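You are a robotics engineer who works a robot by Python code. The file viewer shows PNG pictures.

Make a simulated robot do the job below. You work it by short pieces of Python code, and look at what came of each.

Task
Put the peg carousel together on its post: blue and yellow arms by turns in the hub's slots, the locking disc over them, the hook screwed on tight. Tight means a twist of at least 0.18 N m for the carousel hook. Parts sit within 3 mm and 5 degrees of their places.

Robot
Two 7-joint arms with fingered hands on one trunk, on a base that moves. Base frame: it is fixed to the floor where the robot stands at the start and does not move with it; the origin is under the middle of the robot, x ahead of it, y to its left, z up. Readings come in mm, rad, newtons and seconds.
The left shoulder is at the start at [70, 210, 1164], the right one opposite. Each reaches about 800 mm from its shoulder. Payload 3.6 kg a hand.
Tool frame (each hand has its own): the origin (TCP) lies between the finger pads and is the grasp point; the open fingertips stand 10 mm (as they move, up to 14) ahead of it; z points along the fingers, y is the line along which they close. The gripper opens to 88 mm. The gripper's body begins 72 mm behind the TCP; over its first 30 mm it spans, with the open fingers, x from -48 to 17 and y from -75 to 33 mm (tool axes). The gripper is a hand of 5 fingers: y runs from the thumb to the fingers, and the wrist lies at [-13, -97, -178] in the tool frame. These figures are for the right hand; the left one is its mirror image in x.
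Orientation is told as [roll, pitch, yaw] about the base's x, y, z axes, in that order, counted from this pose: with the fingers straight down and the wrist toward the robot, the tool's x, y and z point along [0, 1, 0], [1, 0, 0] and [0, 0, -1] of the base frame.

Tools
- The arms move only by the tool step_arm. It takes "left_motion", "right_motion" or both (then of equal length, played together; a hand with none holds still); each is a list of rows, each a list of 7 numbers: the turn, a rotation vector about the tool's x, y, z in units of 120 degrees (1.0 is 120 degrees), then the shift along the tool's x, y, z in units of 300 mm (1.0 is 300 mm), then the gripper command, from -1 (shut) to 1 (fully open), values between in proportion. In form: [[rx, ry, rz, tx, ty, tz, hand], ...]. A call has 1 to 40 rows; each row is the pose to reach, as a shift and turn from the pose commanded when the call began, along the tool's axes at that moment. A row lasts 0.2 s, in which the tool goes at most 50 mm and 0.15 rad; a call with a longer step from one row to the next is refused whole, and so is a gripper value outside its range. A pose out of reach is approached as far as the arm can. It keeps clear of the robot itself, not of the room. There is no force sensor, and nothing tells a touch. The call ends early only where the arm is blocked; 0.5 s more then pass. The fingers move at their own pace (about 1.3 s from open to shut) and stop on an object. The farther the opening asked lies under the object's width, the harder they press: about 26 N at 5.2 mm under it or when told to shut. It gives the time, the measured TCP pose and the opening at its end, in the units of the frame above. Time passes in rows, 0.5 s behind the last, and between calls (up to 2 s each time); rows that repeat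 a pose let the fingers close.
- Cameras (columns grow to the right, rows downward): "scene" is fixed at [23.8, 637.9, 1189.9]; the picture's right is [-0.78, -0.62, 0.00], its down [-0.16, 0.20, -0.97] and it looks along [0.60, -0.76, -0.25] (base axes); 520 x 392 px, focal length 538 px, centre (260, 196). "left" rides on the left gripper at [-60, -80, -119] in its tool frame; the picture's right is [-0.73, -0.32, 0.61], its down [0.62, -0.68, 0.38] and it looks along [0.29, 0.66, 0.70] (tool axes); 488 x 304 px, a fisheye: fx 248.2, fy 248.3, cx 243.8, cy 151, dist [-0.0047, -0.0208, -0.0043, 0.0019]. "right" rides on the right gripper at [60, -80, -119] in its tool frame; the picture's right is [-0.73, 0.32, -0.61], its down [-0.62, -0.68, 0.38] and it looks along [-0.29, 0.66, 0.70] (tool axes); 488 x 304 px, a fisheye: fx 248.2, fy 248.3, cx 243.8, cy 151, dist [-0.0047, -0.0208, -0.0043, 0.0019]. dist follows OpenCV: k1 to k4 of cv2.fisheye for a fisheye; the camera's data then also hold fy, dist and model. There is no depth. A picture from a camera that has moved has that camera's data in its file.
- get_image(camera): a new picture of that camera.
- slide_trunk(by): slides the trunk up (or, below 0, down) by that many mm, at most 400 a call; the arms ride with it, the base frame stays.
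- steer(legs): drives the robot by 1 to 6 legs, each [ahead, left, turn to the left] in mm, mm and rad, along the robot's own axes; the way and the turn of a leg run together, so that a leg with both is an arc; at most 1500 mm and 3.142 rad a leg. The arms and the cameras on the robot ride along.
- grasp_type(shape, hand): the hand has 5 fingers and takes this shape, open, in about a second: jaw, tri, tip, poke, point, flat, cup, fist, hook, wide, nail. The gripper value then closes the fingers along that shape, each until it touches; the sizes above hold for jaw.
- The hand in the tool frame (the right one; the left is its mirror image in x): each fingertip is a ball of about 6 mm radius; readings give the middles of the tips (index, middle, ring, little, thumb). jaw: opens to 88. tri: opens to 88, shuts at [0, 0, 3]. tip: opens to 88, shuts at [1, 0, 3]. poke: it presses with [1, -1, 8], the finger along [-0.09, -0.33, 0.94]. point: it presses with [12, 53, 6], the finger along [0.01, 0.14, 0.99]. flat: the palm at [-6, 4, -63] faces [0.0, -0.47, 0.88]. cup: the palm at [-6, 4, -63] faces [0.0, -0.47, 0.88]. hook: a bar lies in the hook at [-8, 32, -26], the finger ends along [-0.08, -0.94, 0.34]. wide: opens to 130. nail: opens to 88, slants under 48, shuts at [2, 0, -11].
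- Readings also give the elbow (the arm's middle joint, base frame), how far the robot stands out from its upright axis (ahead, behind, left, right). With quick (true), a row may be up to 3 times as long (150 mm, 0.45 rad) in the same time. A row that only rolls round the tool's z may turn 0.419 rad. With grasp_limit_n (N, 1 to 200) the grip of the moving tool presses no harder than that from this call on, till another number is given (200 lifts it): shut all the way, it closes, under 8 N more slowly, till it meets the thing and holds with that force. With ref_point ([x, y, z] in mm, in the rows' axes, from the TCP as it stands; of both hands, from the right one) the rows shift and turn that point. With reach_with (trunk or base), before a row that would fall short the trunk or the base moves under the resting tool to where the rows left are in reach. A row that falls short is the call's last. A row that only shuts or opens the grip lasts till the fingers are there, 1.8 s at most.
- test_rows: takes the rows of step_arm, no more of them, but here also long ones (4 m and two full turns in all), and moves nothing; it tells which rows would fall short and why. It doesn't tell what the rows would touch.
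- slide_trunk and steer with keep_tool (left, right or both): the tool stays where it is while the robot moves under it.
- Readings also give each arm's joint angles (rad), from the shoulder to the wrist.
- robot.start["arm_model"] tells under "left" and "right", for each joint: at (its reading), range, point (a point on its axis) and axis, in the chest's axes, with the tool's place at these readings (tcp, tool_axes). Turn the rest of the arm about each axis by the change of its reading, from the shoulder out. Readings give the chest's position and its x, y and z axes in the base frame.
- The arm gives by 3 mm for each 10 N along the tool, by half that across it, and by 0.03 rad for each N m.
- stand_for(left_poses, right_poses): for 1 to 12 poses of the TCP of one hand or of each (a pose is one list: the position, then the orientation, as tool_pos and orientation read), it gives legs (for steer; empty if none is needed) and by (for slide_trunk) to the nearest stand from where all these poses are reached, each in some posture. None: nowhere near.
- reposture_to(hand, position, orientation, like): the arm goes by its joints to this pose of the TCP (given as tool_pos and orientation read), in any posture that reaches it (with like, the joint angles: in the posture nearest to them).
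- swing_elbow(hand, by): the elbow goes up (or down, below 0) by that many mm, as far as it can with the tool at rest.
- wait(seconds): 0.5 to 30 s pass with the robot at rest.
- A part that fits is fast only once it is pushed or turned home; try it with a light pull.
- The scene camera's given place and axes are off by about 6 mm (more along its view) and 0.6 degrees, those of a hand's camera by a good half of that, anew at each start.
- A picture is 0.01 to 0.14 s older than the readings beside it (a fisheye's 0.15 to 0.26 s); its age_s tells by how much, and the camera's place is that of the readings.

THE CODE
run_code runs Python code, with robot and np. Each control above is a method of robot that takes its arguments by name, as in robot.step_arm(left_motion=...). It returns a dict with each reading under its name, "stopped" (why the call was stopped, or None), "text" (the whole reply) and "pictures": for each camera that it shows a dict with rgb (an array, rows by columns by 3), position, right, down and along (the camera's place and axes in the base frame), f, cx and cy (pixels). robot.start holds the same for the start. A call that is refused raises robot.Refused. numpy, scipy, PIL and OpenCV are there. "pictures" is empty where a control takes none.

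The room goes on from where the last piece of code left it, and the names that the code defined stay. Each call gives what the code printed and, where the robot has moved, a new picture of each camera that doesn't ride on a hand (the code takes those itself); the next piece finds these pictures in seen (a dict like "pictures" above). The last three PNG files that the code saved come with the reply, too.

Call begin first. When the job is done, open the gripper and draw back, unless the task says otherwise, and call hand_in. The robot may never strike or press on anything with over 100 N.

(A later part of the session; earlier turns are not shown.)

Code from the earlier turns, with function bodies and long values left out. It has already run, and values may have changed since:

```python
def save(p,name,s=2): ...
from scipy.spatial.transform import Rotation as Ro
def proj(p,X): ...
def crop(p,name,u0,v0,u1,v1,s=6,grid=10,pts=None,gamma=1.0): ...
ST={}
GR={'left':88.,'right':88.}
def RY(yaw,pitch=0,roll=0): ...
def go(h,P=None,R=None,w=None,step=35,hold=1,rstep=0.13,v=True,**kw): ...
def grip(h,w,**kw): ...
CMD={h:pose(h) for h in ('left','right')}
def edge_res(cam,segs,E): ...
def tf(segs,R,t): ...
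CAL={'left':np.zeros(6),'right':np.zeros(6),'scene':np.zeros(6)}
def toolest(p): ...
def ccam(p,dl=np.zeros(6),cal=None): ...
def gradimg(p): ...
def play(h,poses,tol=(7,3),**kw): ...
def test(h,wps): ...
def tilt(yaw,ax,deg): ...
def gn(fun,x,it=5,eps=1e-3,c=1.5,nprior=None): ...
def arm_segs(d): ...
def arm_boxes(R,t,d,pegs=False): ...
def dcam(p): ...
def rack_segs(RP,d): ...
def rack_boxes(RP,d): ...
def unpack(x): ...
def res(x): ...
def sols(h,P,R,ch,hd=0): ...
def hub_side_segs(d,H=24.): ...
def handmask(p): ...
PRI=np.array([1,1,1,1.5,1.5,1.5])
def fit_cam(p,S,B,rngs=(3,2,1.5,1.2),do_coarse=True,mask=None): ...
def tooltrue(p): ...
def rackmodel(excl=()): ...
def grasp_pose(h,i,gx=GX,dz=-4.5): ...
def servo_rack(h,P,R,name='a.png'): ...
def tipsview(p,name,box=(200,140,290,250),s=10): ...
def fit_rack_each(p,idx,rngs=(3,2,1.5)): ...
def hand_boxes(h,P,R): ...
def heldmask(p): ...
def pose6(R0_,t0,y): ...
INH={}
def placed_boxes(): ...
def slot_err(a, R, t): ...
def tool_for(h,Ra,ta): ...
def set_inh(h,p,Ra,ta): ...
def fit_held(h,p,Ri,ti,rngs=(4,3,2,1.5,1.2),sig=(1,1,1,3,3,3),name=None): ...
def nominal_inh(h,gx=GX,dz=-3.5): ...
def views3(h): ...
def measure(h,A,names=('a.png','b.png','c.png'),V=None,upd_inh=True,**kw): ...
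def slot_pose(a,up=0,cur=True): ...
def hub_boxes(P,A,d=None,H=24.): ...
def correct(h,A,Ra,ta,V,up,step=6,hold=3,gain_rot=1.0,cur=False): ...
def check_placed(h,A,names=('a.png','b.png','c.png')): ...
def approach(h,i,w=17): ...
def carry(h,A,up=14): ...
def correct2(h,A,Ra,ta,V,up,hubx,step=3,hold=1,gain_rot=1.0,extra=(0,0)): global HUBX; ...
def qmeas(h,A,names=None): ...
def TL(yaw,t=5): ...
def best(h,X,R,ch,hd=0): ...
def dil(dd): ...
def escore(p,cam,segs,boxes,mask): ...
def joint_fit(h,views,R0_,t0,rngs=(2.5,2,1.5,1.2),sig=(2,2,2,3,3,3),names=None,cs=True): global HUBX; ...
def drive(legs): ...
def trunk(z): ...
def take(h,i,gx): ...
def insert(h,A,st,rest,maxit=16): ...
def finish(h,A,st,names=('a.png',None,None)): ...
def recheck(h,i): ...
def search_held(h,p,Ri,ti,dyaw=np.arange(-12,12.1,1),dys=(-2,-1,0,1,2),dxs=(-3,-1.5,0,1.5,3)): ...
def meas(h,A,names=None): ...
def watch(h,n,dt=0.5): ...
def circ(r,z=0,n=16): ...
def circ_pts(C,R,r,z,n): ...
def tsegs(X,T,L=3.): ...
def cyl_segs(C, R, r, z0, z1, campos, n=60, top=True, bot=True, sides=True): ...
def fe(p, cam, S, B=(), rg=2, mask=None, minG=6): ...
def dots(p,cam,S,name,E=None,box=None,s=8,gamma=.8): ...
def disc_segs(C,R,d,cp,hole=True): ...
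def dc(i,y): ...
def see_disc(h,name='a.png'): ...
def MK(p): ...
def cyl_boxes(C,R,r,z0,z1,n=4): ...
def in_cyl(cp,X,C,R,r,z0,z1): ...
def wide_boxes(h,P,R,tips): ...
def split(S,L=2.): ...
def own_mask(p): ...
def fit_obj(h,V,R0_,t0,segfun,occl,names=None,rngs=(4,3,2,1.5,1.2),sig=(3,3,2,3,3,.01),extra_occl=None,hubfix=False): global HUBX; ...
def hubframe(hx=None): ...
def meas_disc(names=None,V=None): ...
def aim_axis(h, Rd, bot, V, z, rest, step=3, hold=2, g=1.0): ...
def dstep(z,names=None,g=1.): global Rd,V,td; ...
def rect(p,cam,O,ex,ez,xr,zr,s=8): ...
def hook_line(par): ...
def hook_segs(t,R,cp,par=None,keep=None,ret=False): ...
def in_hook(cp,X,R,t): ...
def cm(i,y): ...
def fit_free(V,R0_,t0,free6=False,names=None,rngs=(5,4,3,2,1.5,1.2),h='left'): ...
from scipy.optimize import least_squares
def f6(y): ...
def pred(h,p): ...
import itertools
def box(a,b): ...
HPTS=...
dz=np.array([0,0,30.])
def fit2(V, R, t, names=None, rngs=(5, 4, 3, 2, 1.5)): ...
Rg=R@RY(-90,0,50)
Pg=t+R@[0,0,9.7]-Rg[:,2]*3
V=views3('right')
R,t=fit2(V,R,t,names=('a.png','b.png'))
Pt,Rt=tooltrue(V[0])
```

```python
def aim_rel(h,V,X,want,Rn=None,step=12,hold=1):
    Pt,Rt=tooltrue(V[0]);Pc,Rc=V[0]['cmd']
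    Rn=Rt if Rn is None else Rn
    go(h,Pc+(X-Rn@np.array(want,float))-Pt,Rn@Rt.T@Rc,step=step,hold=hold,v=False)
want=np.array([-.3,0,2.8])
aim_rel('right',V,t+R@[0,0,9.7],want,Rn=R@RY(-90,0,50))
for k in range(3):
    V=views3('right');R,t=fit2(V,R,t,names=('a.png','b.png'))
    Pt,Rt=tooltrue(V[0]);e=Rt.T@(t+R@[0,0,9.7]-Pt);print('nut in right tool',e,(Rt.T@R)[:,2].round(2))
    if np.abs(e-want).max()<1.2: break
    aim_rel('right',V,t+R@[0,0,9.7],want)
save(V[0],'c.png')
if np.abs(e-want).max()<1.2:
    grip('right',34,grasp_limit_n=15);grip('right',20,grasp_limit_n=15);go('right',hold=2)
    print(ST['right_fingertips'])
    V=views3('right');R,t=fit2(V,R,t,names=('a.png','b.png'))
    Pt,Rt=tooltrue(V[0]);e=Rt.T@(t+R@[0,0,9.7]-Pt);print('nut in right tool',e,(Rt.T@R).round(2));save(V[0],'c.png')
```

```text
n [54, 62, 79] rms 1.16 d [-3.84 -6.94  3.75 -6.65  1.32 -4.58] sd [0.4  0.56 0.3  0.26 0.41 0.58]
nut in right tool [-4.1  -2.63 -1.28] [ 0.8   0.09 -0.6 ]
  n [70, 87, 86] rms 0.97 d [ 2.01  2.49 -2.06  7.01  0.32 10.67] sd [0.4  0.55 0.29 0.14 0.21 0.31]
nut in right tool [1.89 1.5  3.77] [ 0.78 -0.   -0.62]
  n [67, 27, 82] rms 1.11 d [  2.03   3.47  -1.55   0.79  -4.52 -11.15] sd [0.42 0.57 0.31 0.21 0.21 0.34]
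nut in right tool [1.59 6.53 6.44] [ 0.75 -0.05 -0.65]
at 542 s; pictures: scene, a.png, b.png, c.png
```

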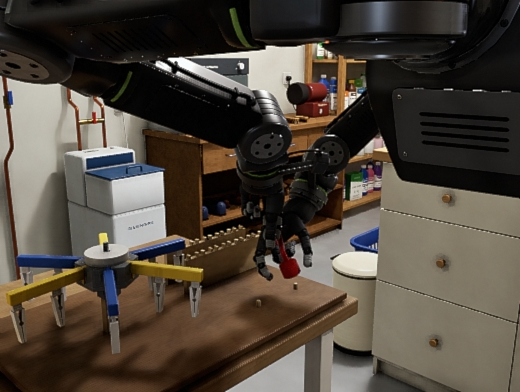

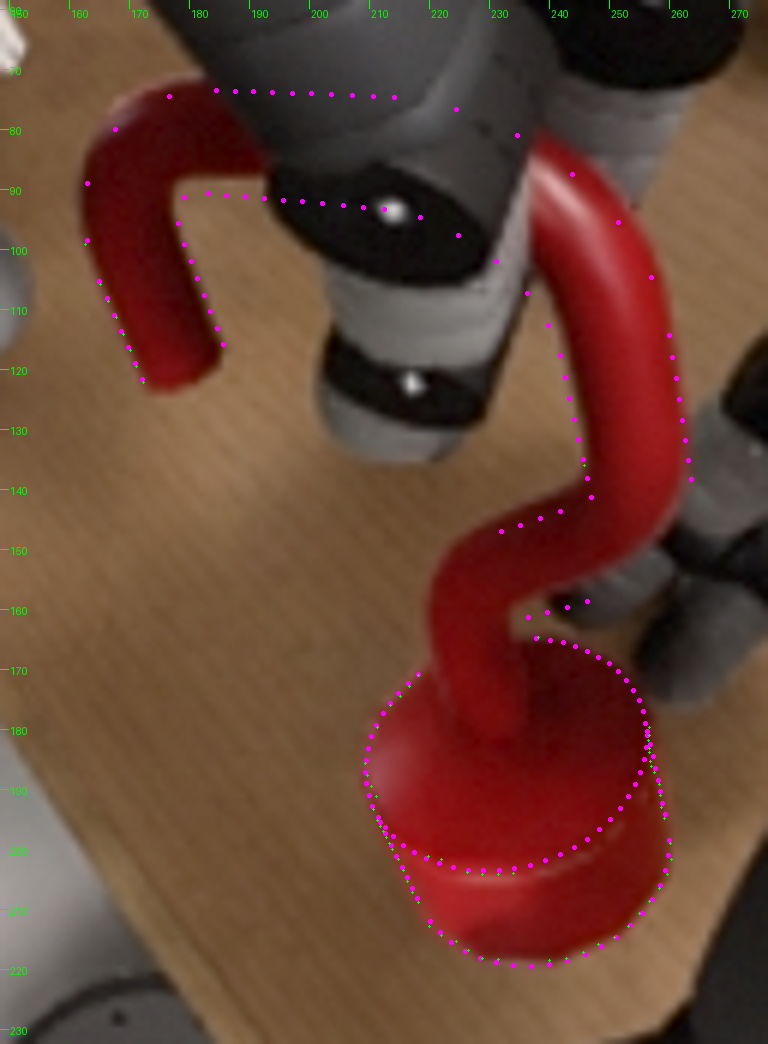

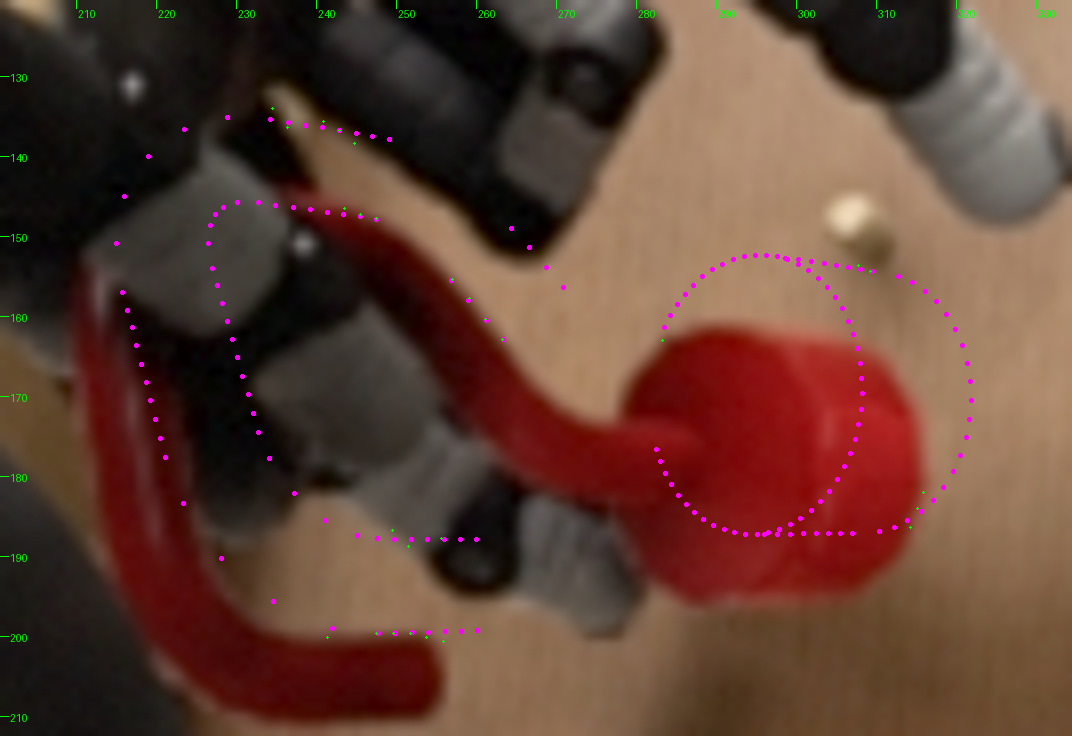

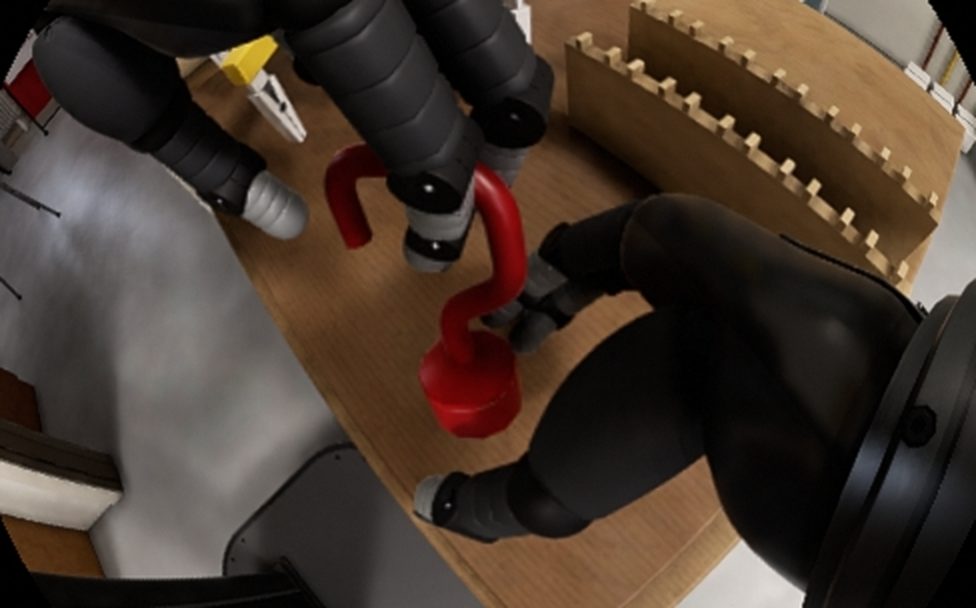

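```python
Vo=V;V=views3('right')
print(ST['left_fingertips'],ST['left_gripper_width'])
cs=[dcam(V[0]),dcam(V[1]),ccam(V[2])]
crop(V[0],'a.png',150,60,280,235,s=6,gamma=.6);crop(V[1],'b.png',200,130,335,220,s=8,gamma=.6)
def fit_pts(R,t,obs):
    def f6(y):
        R_,t_=pose6(R,t,y);return np.concatenate([proj(c,t_+R_@[s,0,z])[0]-[u,v] for c,(s,z),u,v in obs]+[y/30])
    s=least_squares(f6,np.zeros(6));print(s.x,s.fun.round(1));return pose6(R,t,s.x)
R,t=fit_pts(R,t,[(cs[0],(0,23),229,178),(cs[0],(21,64),178,119),(cs[0],(0,10),234.5,192),(cs[0],(-21,60),254,138),(cs[1],(0,23),286.5,178),(cs[1],(21,64),253.5,205),(cs[1],(0,10),297,178.5)])
R,t=fit2(V,R,t,names=('c.png',),rngs=(3,2,1.5))
Pt,Rt=tooltrue(V[0]);e=Rt.T@(t+R@[0,0,9.7]-Pt);print('nut in right tool',e,(Rt.T@R).round(2),V[0]['dl'],V[1]['dl'])
```

```text
[[-7.0, 19.7, 3.0], [6.9, 21.0, 4.4], [21.5, -5.9, -45.6], [30.1, -6.5, -51.9], [-0.3, -21.4, 2.1]] 29.7
[ 2.74  6.61  1.36 -0.97  0.81 -0.3 ] [ 0.8  2.4 -1.6 -0.4 -0.3  1.5  1.1  0.6 -2.   1.4 -0.5  1.5 -2.1  1.   0.1  0.2  0.  -0.   0.  -0. ]
  n [12, 23, 46] rms 1.36 d [-3.53 -2.15  1.92 -1.43  5.53  3.08] sd [0.48 0.63 0.34 0.28 0.45 0.93]
nut in right tool [5.25 1.47 0.99] [[ 0.65  0.06  0.76]
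 [ 0.03 -1.    0.06]
 [ 0.76 -0.01 -0.65]] [-2.7  -1.86 -0.32 -0.   -0.01  0.03] [-1.31 -1.19  0.74 -0.36  0.27 -0.03]
at 542 s; pictures: a.png, b.png, c.png
```

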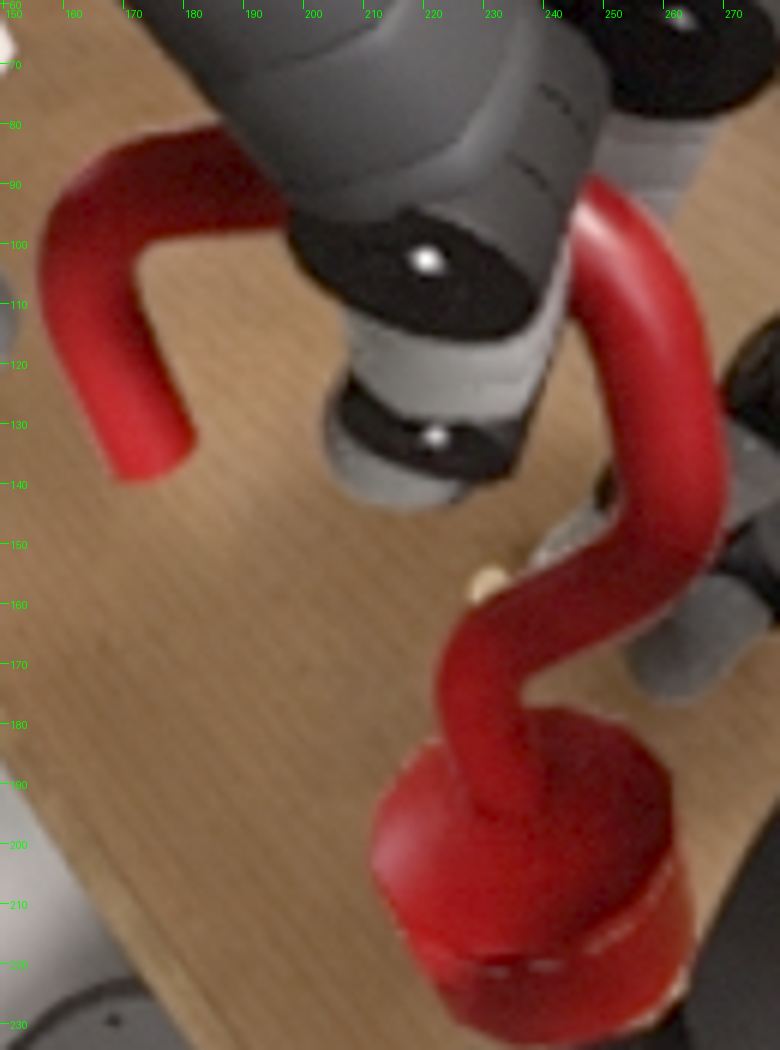

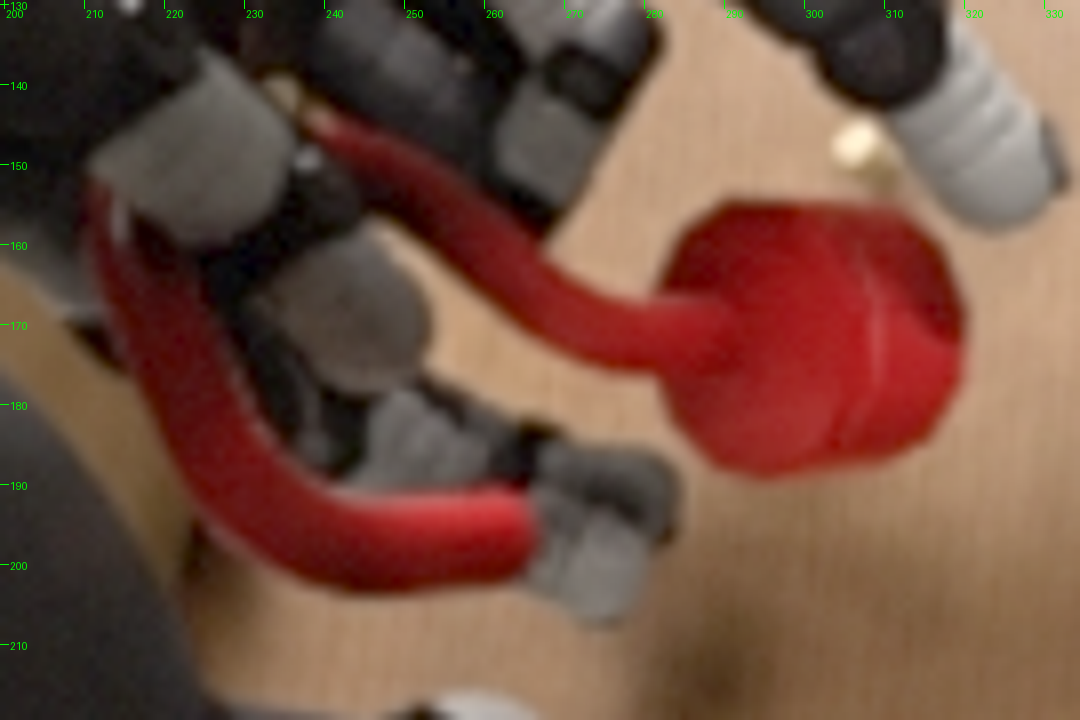

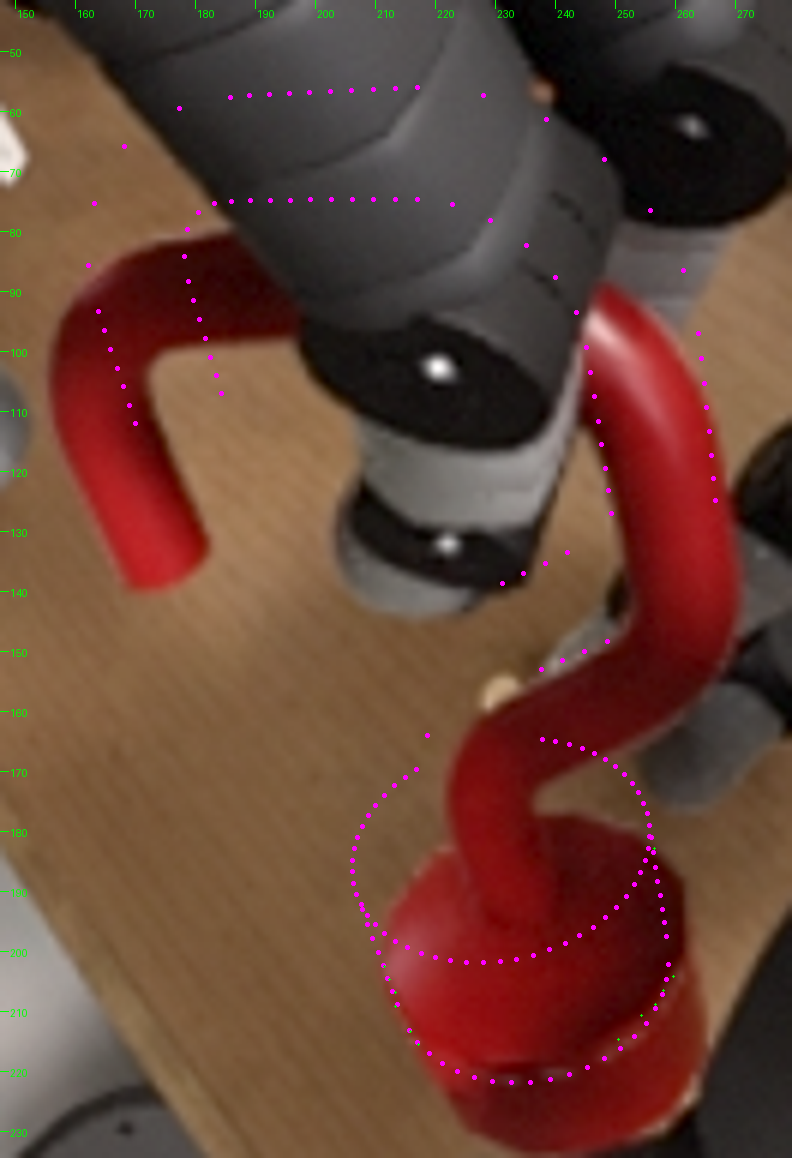

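```python
R,t=fit_pts(R,t,[(cs[0],(0,23),232.5,191),(cs[0],(21,64),175,135),(cs[0],(0,10),238,206),(cs[0],(-21,60),261,145),(cs[1],(0,23),290,171),(cs[1],(21,64),264,196.5),(cs[1],(0,10),300.5,171)])
R,t=fit2(V,R,t,names=('a.png','b.png'),rngs=(3,2,1.5))
Pt,Rt=tooltrue(V[0]);e=Rt.T@(t+R@[0,0,9.7]-Pt);print(t,'nut in right tool',e,(Rt.T@R).round(2),V[0]['dl'],V[1]['dl'])
```

```text
[-0.42 -5.2  -2.05  2.06 -1.59  6.81] [ 0.7  1.8 -0.5  0.6 -0.2 -0.2  0.  -0.1 -0.4  0.8 -1.3  0.5 -0.6  0.5 -0.  -0.2 -0.1  0.1 -0.1  0.2]
  n [71, 80, 79] rms 0.97 d [-0.43 -1.31  0.04  0.05 -0.75 -0.56] sd [0.39 0.54 0.3  0.13 0.22 0.35]
[479.41  -8.79 861.26] nut in right tool [-1.52 -4.29 -0.36] [[ 0.63 -0.05  0.78]
 [-0.07 -1.   -0.01]
 [ 0.78 -0.05 -0.63]] [-1.12 -0.03 -0.92  0.01 -0.59  0.29] [-0.2  -1.25  0.33 -0.04  0.51 -0.24]
at 542 s; pictures: a.png, b.png
```

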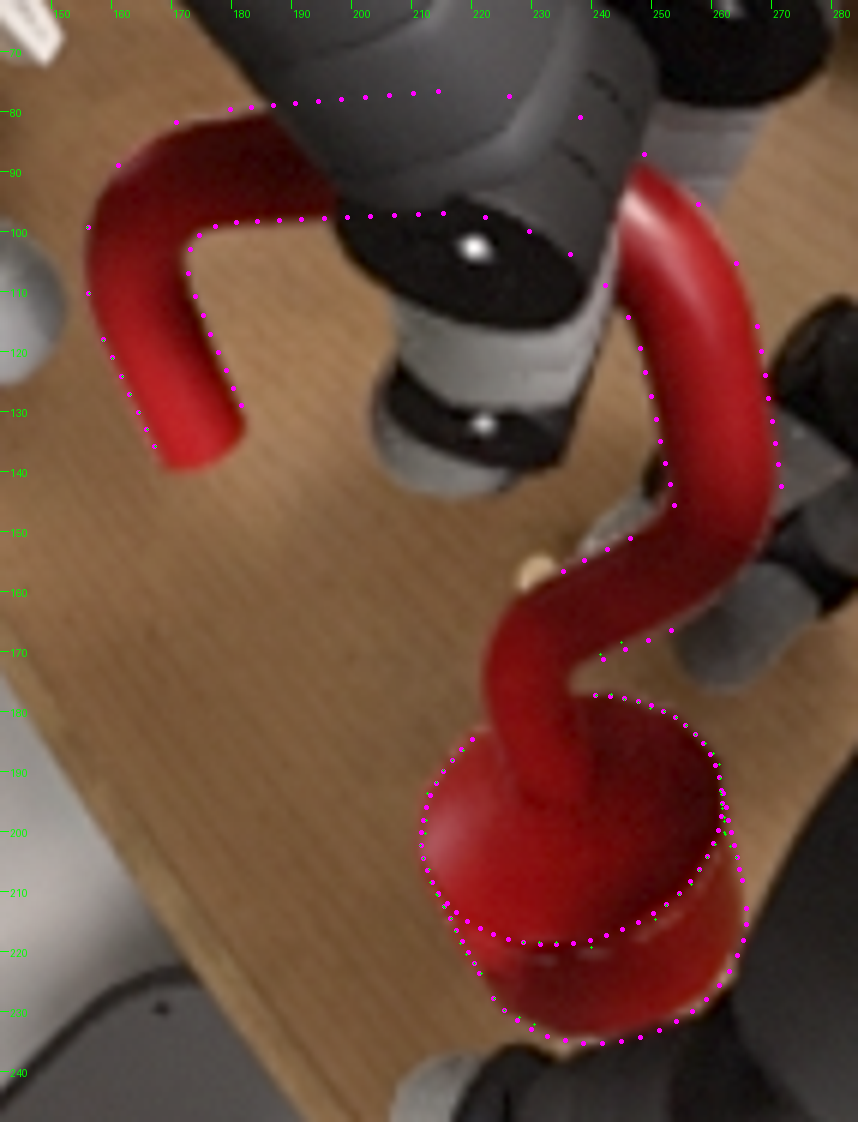

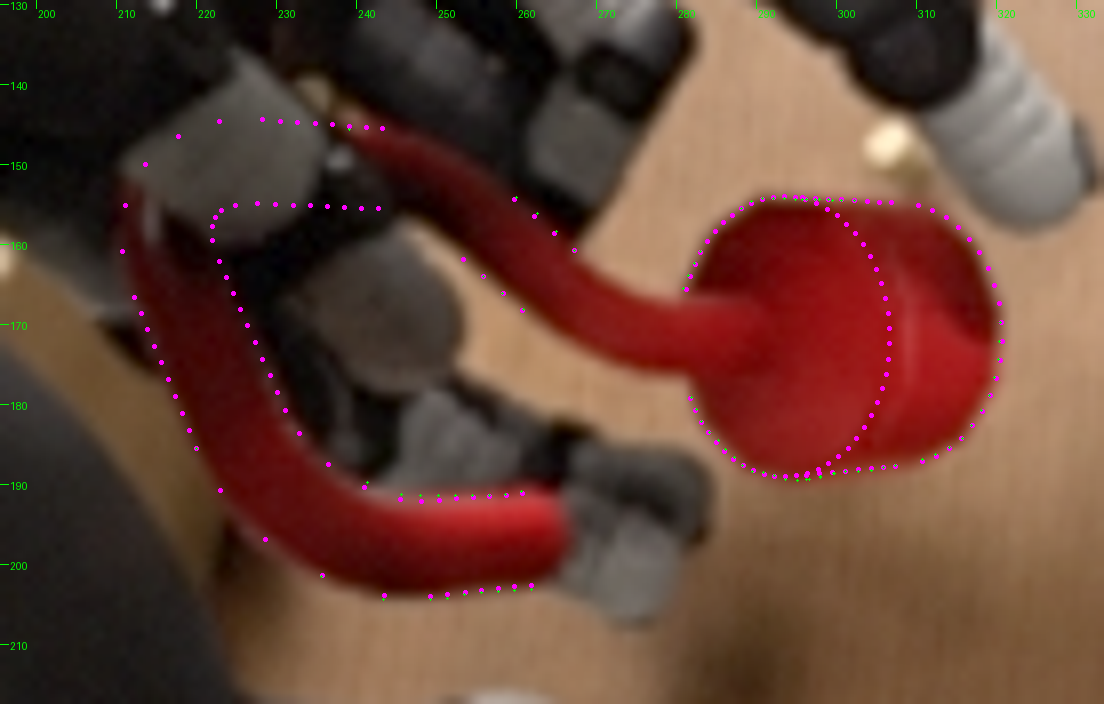

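```python
aim_rel('right',V,t+R@[0,0,9.7]+[.8,1.2,-.3],want,hold=0)
grip('right',34,grasp_limit_n=15);grip('right',20,grasp_limit_n=15);go('right',hold=2)
print(ST['right_fingertips'],ST['left_fingertips'])
V=views3('right');R,t=fit2(V,R,t,names=('a.png','b.png'),rngs=(6,5,4,3,2,1.5))
Pt,Rt=tooltrue(V[0]);e=Rt.T@(t+R@[0,0,9.7]-Pt);print('nut in right tool',e,(Rt.T@R).round(2));save(V[0],'c.png')
```

```text
right at [485.4  -7.2 874.3] [42.11 21.49 27.85] err [0.19 1.61 0.53] [0.04 0.2  0.19] w 34.7
right at [485.4  -7.2 874.3] [42.17 21.31 27.85] err [0.19 1.61 0.53] [0.17 0.08 0.17] w 21.9
right at [485.4  -7.1 874.2] [42.11 21.49 27.9 ] err [0.19 1.71 0.43] [0.04 0.2  0.25] w 22.0
[[8.6, 17.6, 3.0], [-6.9, 14.8, 2.8], [-20.7, -4.2, -55.8], [-30.5, -5.6, -58.4], [-0.5, -17.3, 1.4]] [[-7.1, 21.2, 3.2], [6.8, 20.9, 3.0], [21.5, -5.9, -45.6], [30.1, -6.5, -51.9], [-0.3, -21.4, 2.1]]
  n [38, 57, 41] rms 0.58 d [-1.67  3.62  0.73  0.05  1.14 -7.25] sd [0.42 0.56 0.32 0.17 0.42 0.66]
nut in right tool [ 1.34 -1.61  5.55] [[ 0.67  0.05  0.74]
 [ 0.04 -1.    0.02]
 [ 0.74  0.02 -0.67]]
at 548 s; pictures: scene, a.png, b.png, c.png
```

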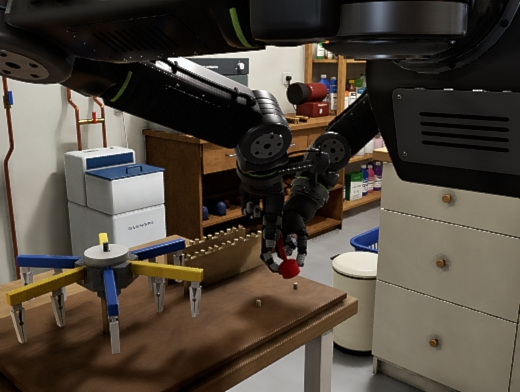

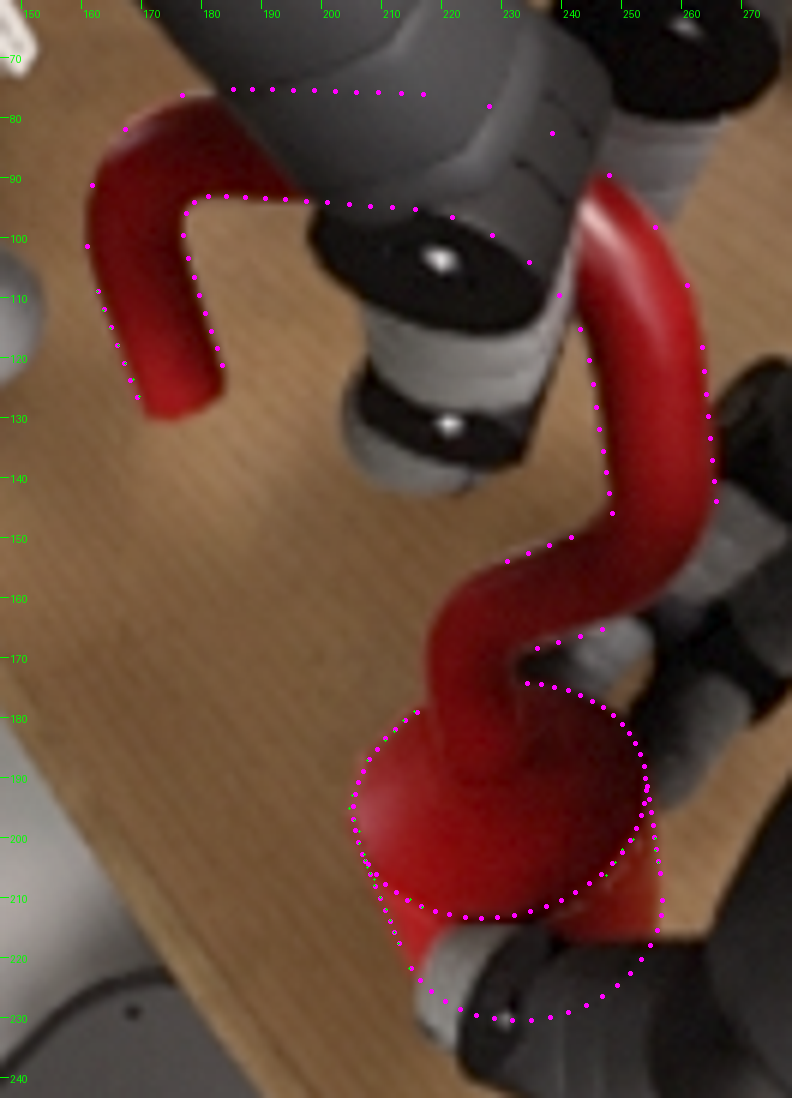

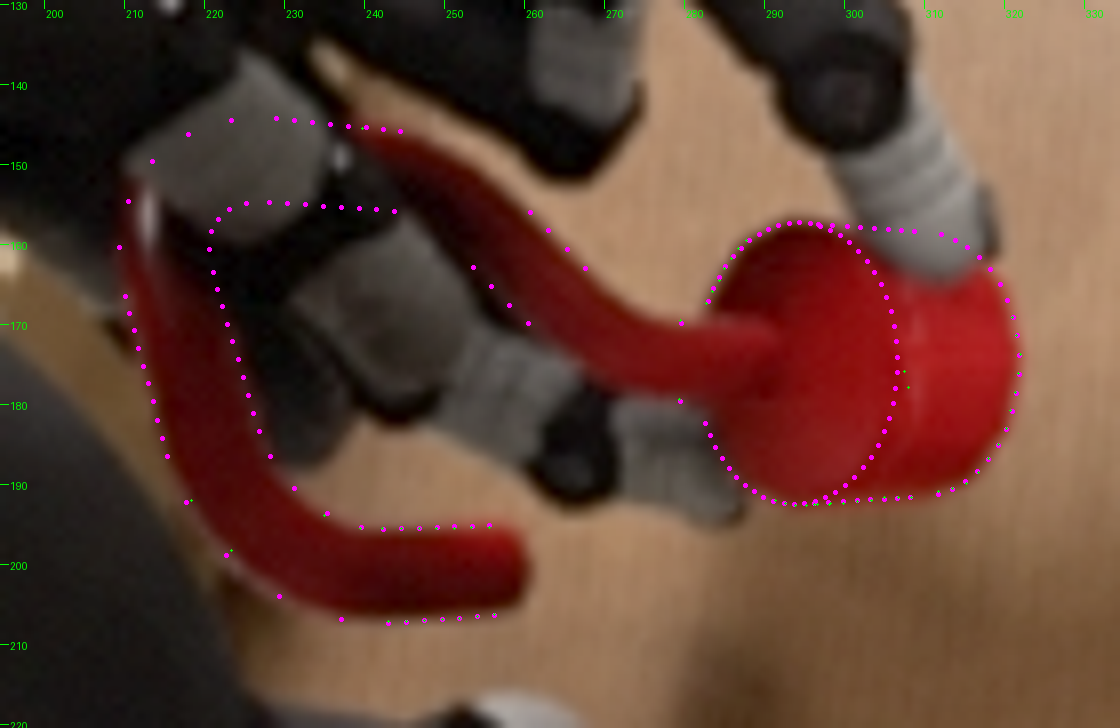

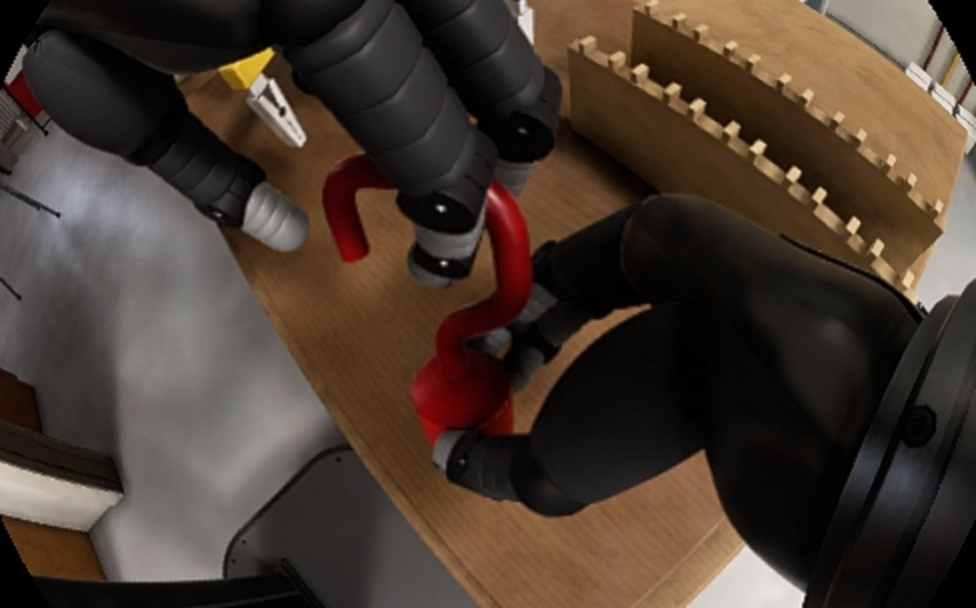

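```python
grip('right',36,grasp_limit_n=20)
go('right',CMD['right'][0]+R[:,0]*4.2-R[:,2]*0.3,hold=0,step=5)
grip('right',17,grasp_limit_n=20);go('right',hold=2)
print(ST['right_fingertips'],ST['left_fingertips'])
V=views3('right');R,t=fit2(V,R,t,names=('a.png','b.png'),rngs=(6,5,4,3,2,1.5))
Pt,Rt=tooltrue(V[0]);e=Rt.T@(t+R@[0,0,9.7]-Pt);print('nut in right tool',e,(Rt.T@R).round(2));save(V[0],'c.png')
print('tips in hook frame',(V[0]['tips'][[0,1,4]]@Rt.T+Pt-t)@R)
```

```text
right at [485.4  -7.2 874.3] [42.11 21.49 27.9 ] err [0.19 1.61 0.53] [0.04 0.2  0.25] w 35.4
right at [483.1  -3.2 873.2] [42.11 21.49 27.9 ] err [-0.08  1.99  0.17] [0.04 0.2  0.25] w 35.4
right at [483.   -3.1 872.7] [41.88 21.49 27.9 ] err [-0.18  2.09 -0.33] [-0.15  0.1   0.33] w 21.8
right at [483.   -3.1 872.8] [42.11 21.43 27.85] err [-0.18  2.09 -0.23] [0.07 0.15 0.19] w 21.8
[[6.4, 15.2, 3.0], [-6.7, 17.4, 3.9], [-21.0, -4.5, -53.7], [-31.1, -5.6, -58.0], [-0.3, -18.1, 2.1]] [[-7.4, 20.8, 2.7], [6.4, 21.4, 3.3], [21.5, -5.9, -45.6], [30.1, -6.5, -51.9], [-0.3, -21.4, 2.1]]
  n [37, 44, 32] rms 0.97 d [ 2.46 -1.2  -0.06  0.59 -1.97  3.79] sd [0.45 0.6  0.33 0.17 0.51 0.77]
nut in right tool [-2.29 -1.22 -0.59] [[ 0.65 -0.02  0.76]
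 [-0.01 -1.   -0.02]
 [ 0.76  0.   -0.65]]
tips in hook frame [[  8.17 -16.6   13.68]
 [  0.34 -18.51   3.08]
 [  3.54  16.84   9.79]]
at 553 s; pictures: scene, a.png, b.png, c.png
```

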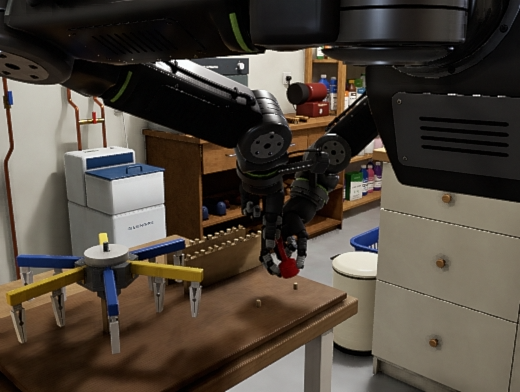

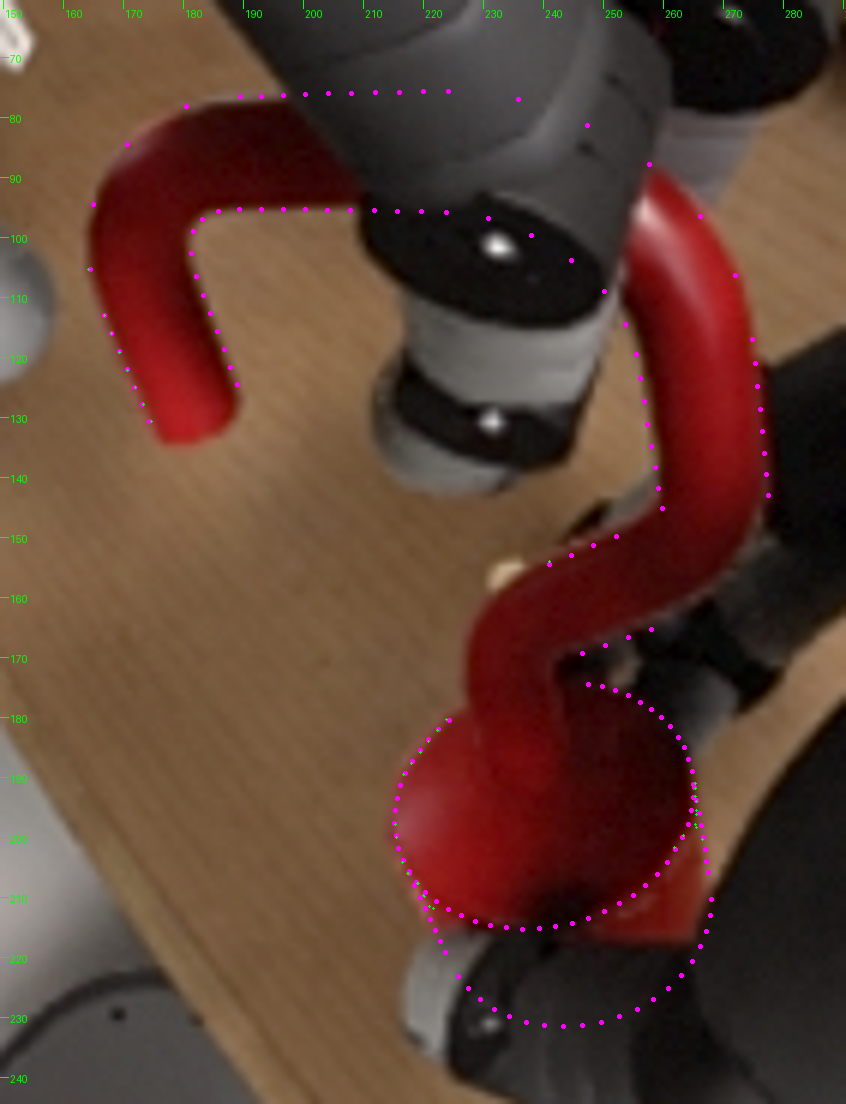

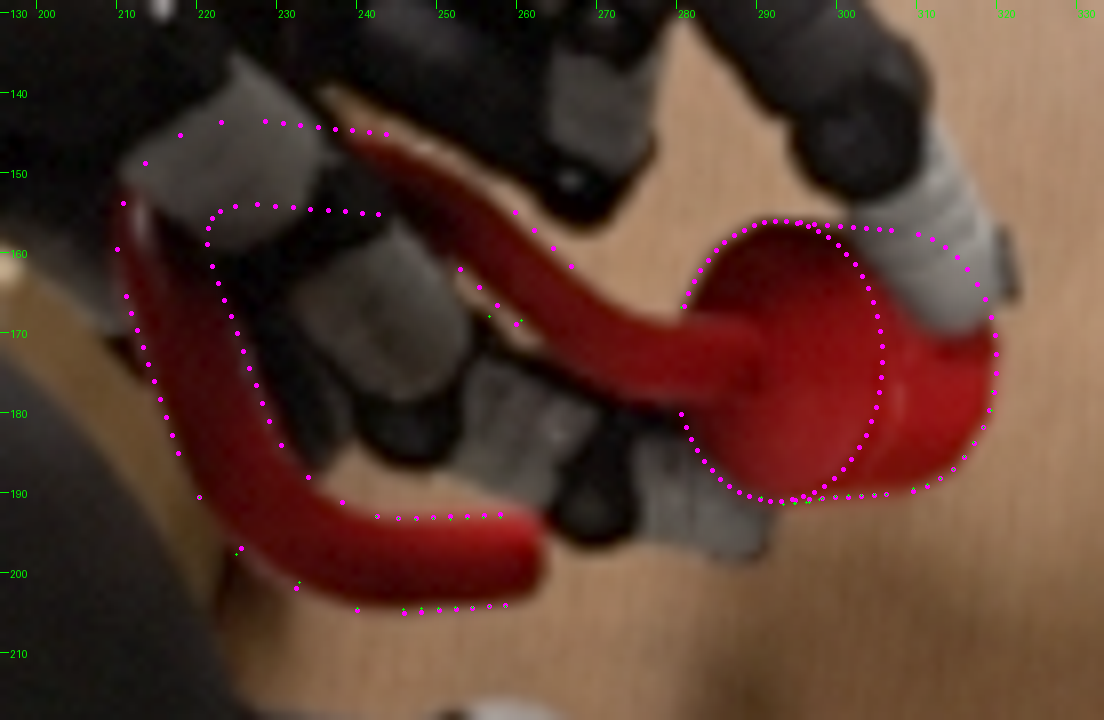

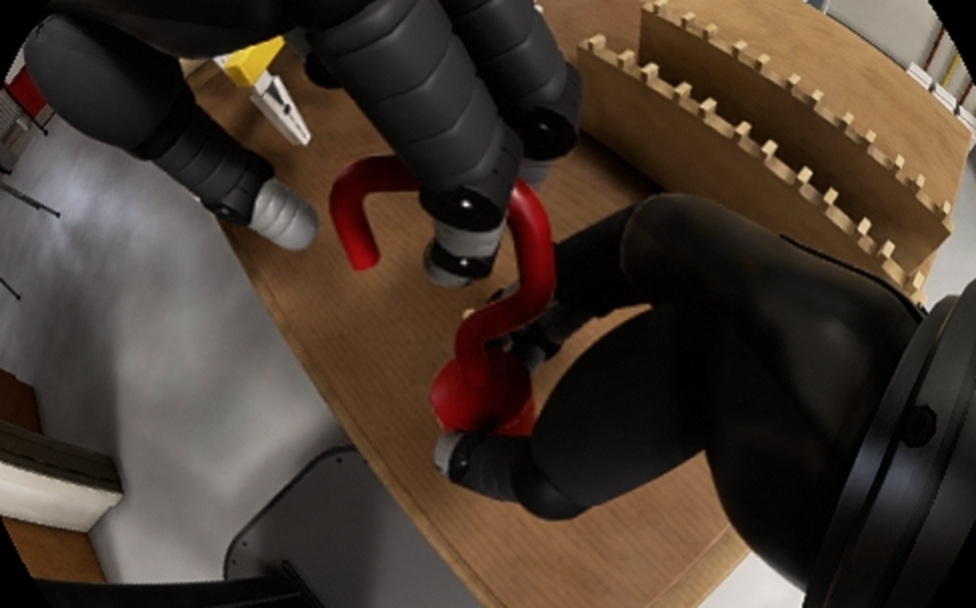

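```python
INH['right']=(Rt.T@R,Rt.T@(t-Pt))
Pl,Rl=tooltrue(V[1]);print('left tips in hook',(V[1]['tips'][[0,1,4]]@Rl.T+Pl-t)@R, (R.T@Rl).round(2))
ax=np.cross(Rl[:,0],-R[:,1]);ang=np.arcsin(np.linalg.norm(ax));ax/=np.linalg.norm(ax);print(np.degrees(ang),R.T@ax)
piv=t+R@[-5,0,88];Pc,Rc=CMD['left'];poses=[]
for k in range(1,9):
    Q=Ro.from_rotvec(ax*ang*k/8*.9).as_matrix();poses.append((Pc+(piv+Q@(Pl-piv)-Pl),Q@Rc,GR['left']))
print(test('left',[p[:2] for p in poses]+[(poses[-1][0]+R[:,2]*50,poses[-1][1])]))
play('left',poses+[poses[-1]])
V=views3('right');R,t=fit2(V,R,t,names=('a.png','b.png'),rngs=(5,4,3,2,1.5))
Pt,Rt=tooltrue(V[0]);e=Rt.T@(t+R@[0,0,9.7]-Pt);print('nut in right tool',e,(Rt.T@R).round(2));save(V[0],'c.png')
Pl,Rl=tooltrue(V[1]);print('left tips in hook',(V[1]['tips'][[0,1,4]]@Rl.T+Pl-t)@R,V[1]['tips'][:2])
```

```text
left tips in hook [[ -1.82   1.2   67.38]
 [ -1.26 -11.91  71.74]
 [ 40.45  -0.36  73.86]] [[ 0.08 -0.99  0.12]
 [-0.93 -0.11 -0.35]
 [ 0.36 -0.08 -0.93]]
21.612528585835808 [ 0.98  0.   -0.21]
every row is in reach
left fingertips at the last pose, as now bent (base frame): [[503.0, 25.0, 973.0], [515.0, 31.0, 969.0], [526.0, 70.0, 1010.0], [535.0, 75.0, 1013.0], [488.0, 64.0, 971.0]]
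  n [33, 25, 36] rms 0.89 d [-0.43 -0.19  0.52  0.88  0.35  0.96] sd [0.48 0.63 0.36 0.22 0.9  1.36]
nut in right tool [-2.19 -2.36 -1.19] [[ 0.65 -0.04  0.76]
 [-0.03 -1.   -0.02]
 [ 0.76 -0.01 -0.65]]
left tips in hook [[ 0.42  5.64 67.73]
 [ 1.32 -9.84 68.89]
 [42.57 -2.54 73.55]] [[-8.  21.2  4. ]
 [ 7.5 20.   3.4]]
at 556 s; pictures: scene, a.png, b.png, c.png
```

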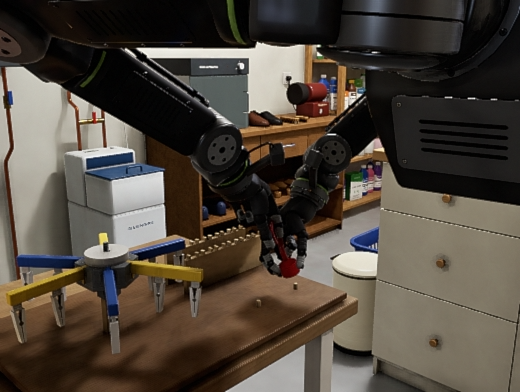

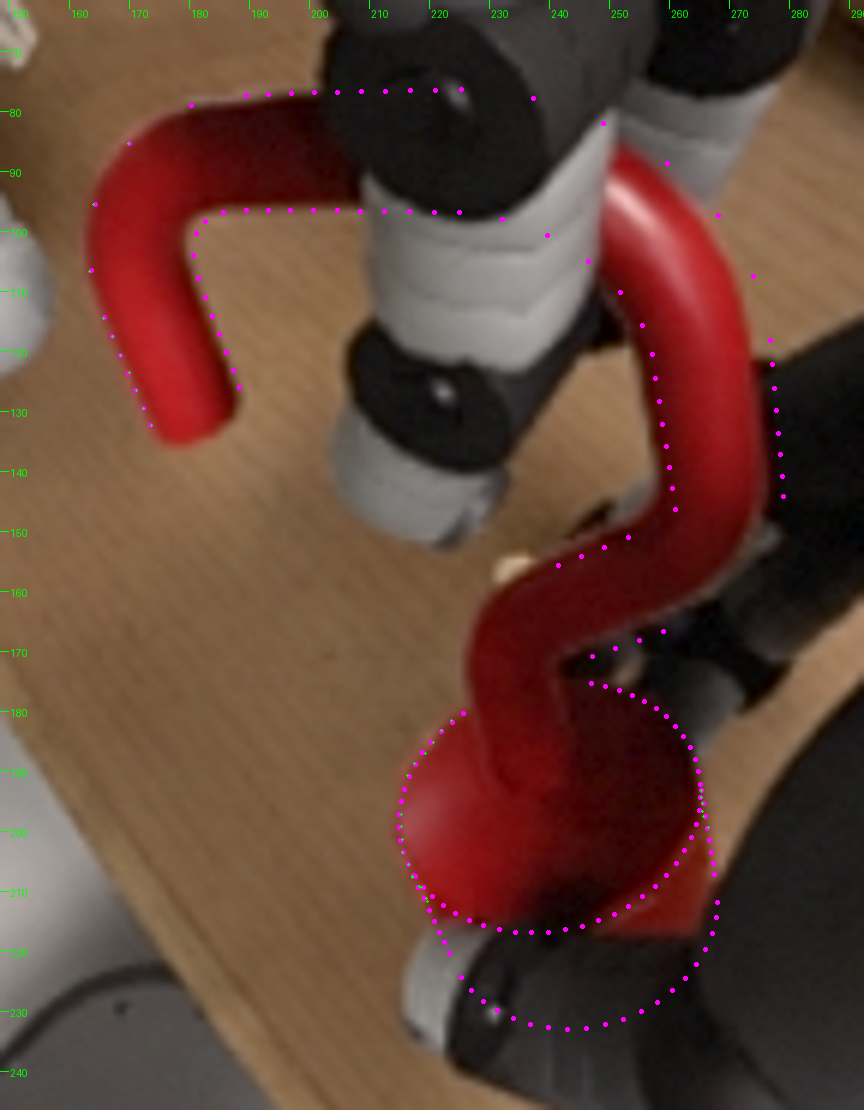

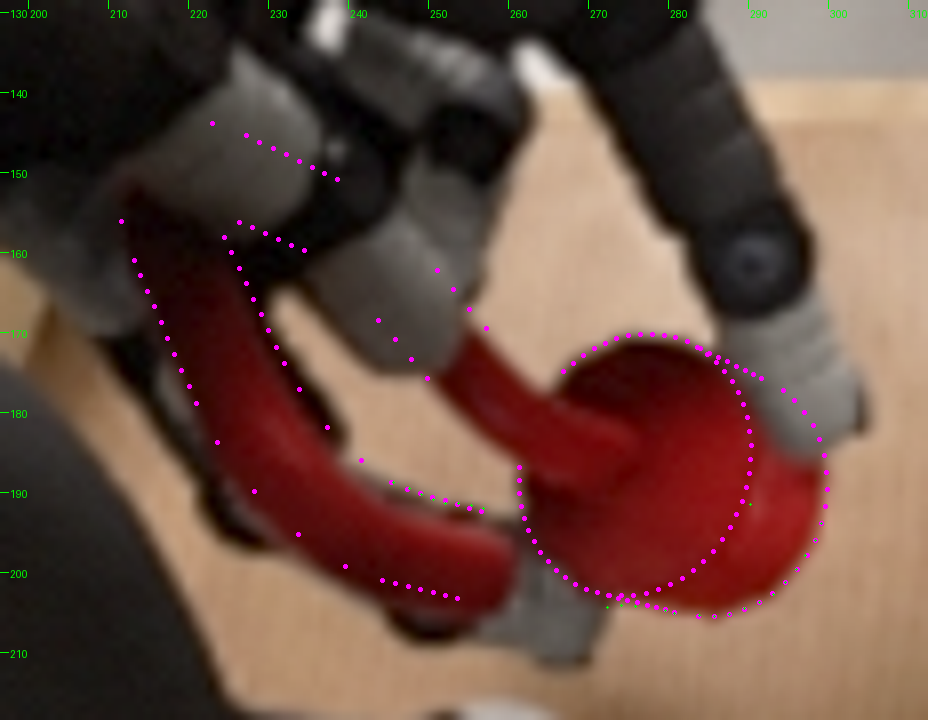

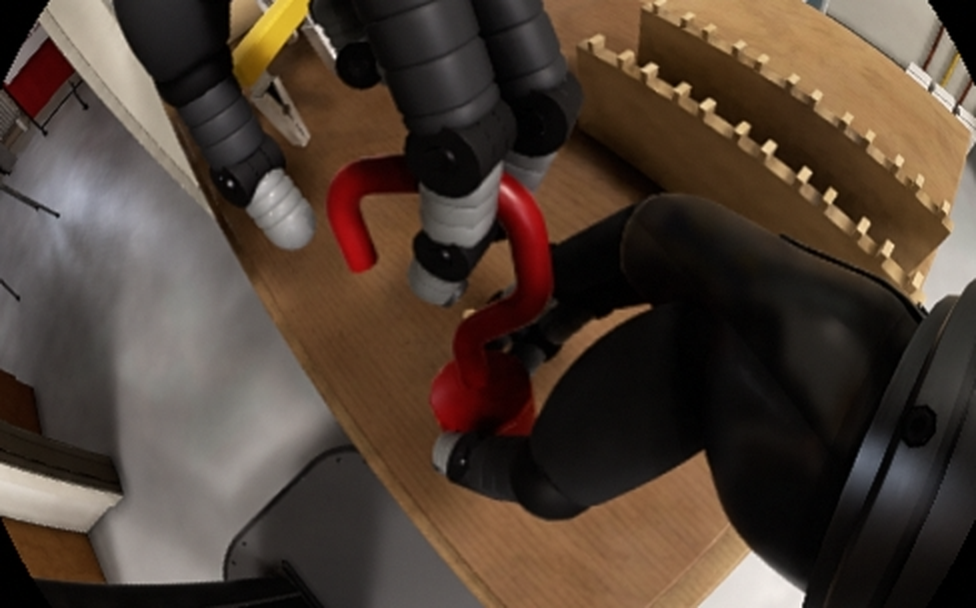

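```python
def rfit(names=None,rngs=(5,4,3,2,1.5)):
    global V,R,t,Pt,Rt
    V=views3('right');R,t=fit2(V,*pred('right',V[0]),names=names,rngs=rngs)
    Pt,Rt=tooltrue(V[0]);INH['right']=(Rt.T@R,Rt.T@(t-Pt));e=Rt.T@(t+R@[0,0,9.7]-Pt);print('nut in right tool',e,(Rt.T@R)[:,2].round(2),(Rt.T@R)[:,0].round(2));return e
zax=R[:,2].copy();e0=e.copy()
for k in range(2):
    go('left',CMD['left'][0]+zax*7,step=2.5,hold=0)
    e=rfit();print(V[1]['tips'][:2],V[0]['tips'][[0,1,4]])
    save(V[0],'ab'[k]+'.png')
    if np.linalg.norm(e-e0)>3: break
```

```text
left at [488.7  35.3 930.2] [-18.62  -1.03 -60.22] err [ 0.02  1.88 -3.57] [-0.11  0.16  0.09] w 30.1
  n [28, 23, 35] rms 0.92 d [ 0.15  1.53 -0.8   0.73 -0.11  0.01] sd [0.5  0.63 0.36 0.24 0.9  1.36]
nut in right tool [-2.03 -1.35 -0.21] [ 0.76 -0.03 -0.65] [ 0.65 -0.01  0.76]
[[-7.6 21.1  2.9]
 [ 7.7 20.1  2.9]] [[  7.4  15.7   3.1]
 [ -7.8  16.1   3.4]
 [  1.8 -18.9   1.7]]
left at [488.9  37.4 935. ] [-18.45  -0.69 -60.45] err [-1.49  2.1  -5.29] [ 0.28  0.18 -0.14] w 30.4
  n [34, 28, 31] rms 0.8 d [-0.21  0.25  1.73 -0.14  3.45  7.77] sd [0.48 0.63 0.35 0.2  0.52 0.8 ]
nut in right tool [-0.59 -1.97 -2.49] [ 0.77  0.01 -0.64] [ 0.63 -0.16  0.76]
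[[-7.6 21.1  2.9]
 [ 7.6 20.7  2.9]] [[  8.5  14.8   2.1]
 [ -7.3  16.3   2.6]
 [  0.9 -17.9   2.4]]
at 558 s; pictures: scene, a.png, b.png
```

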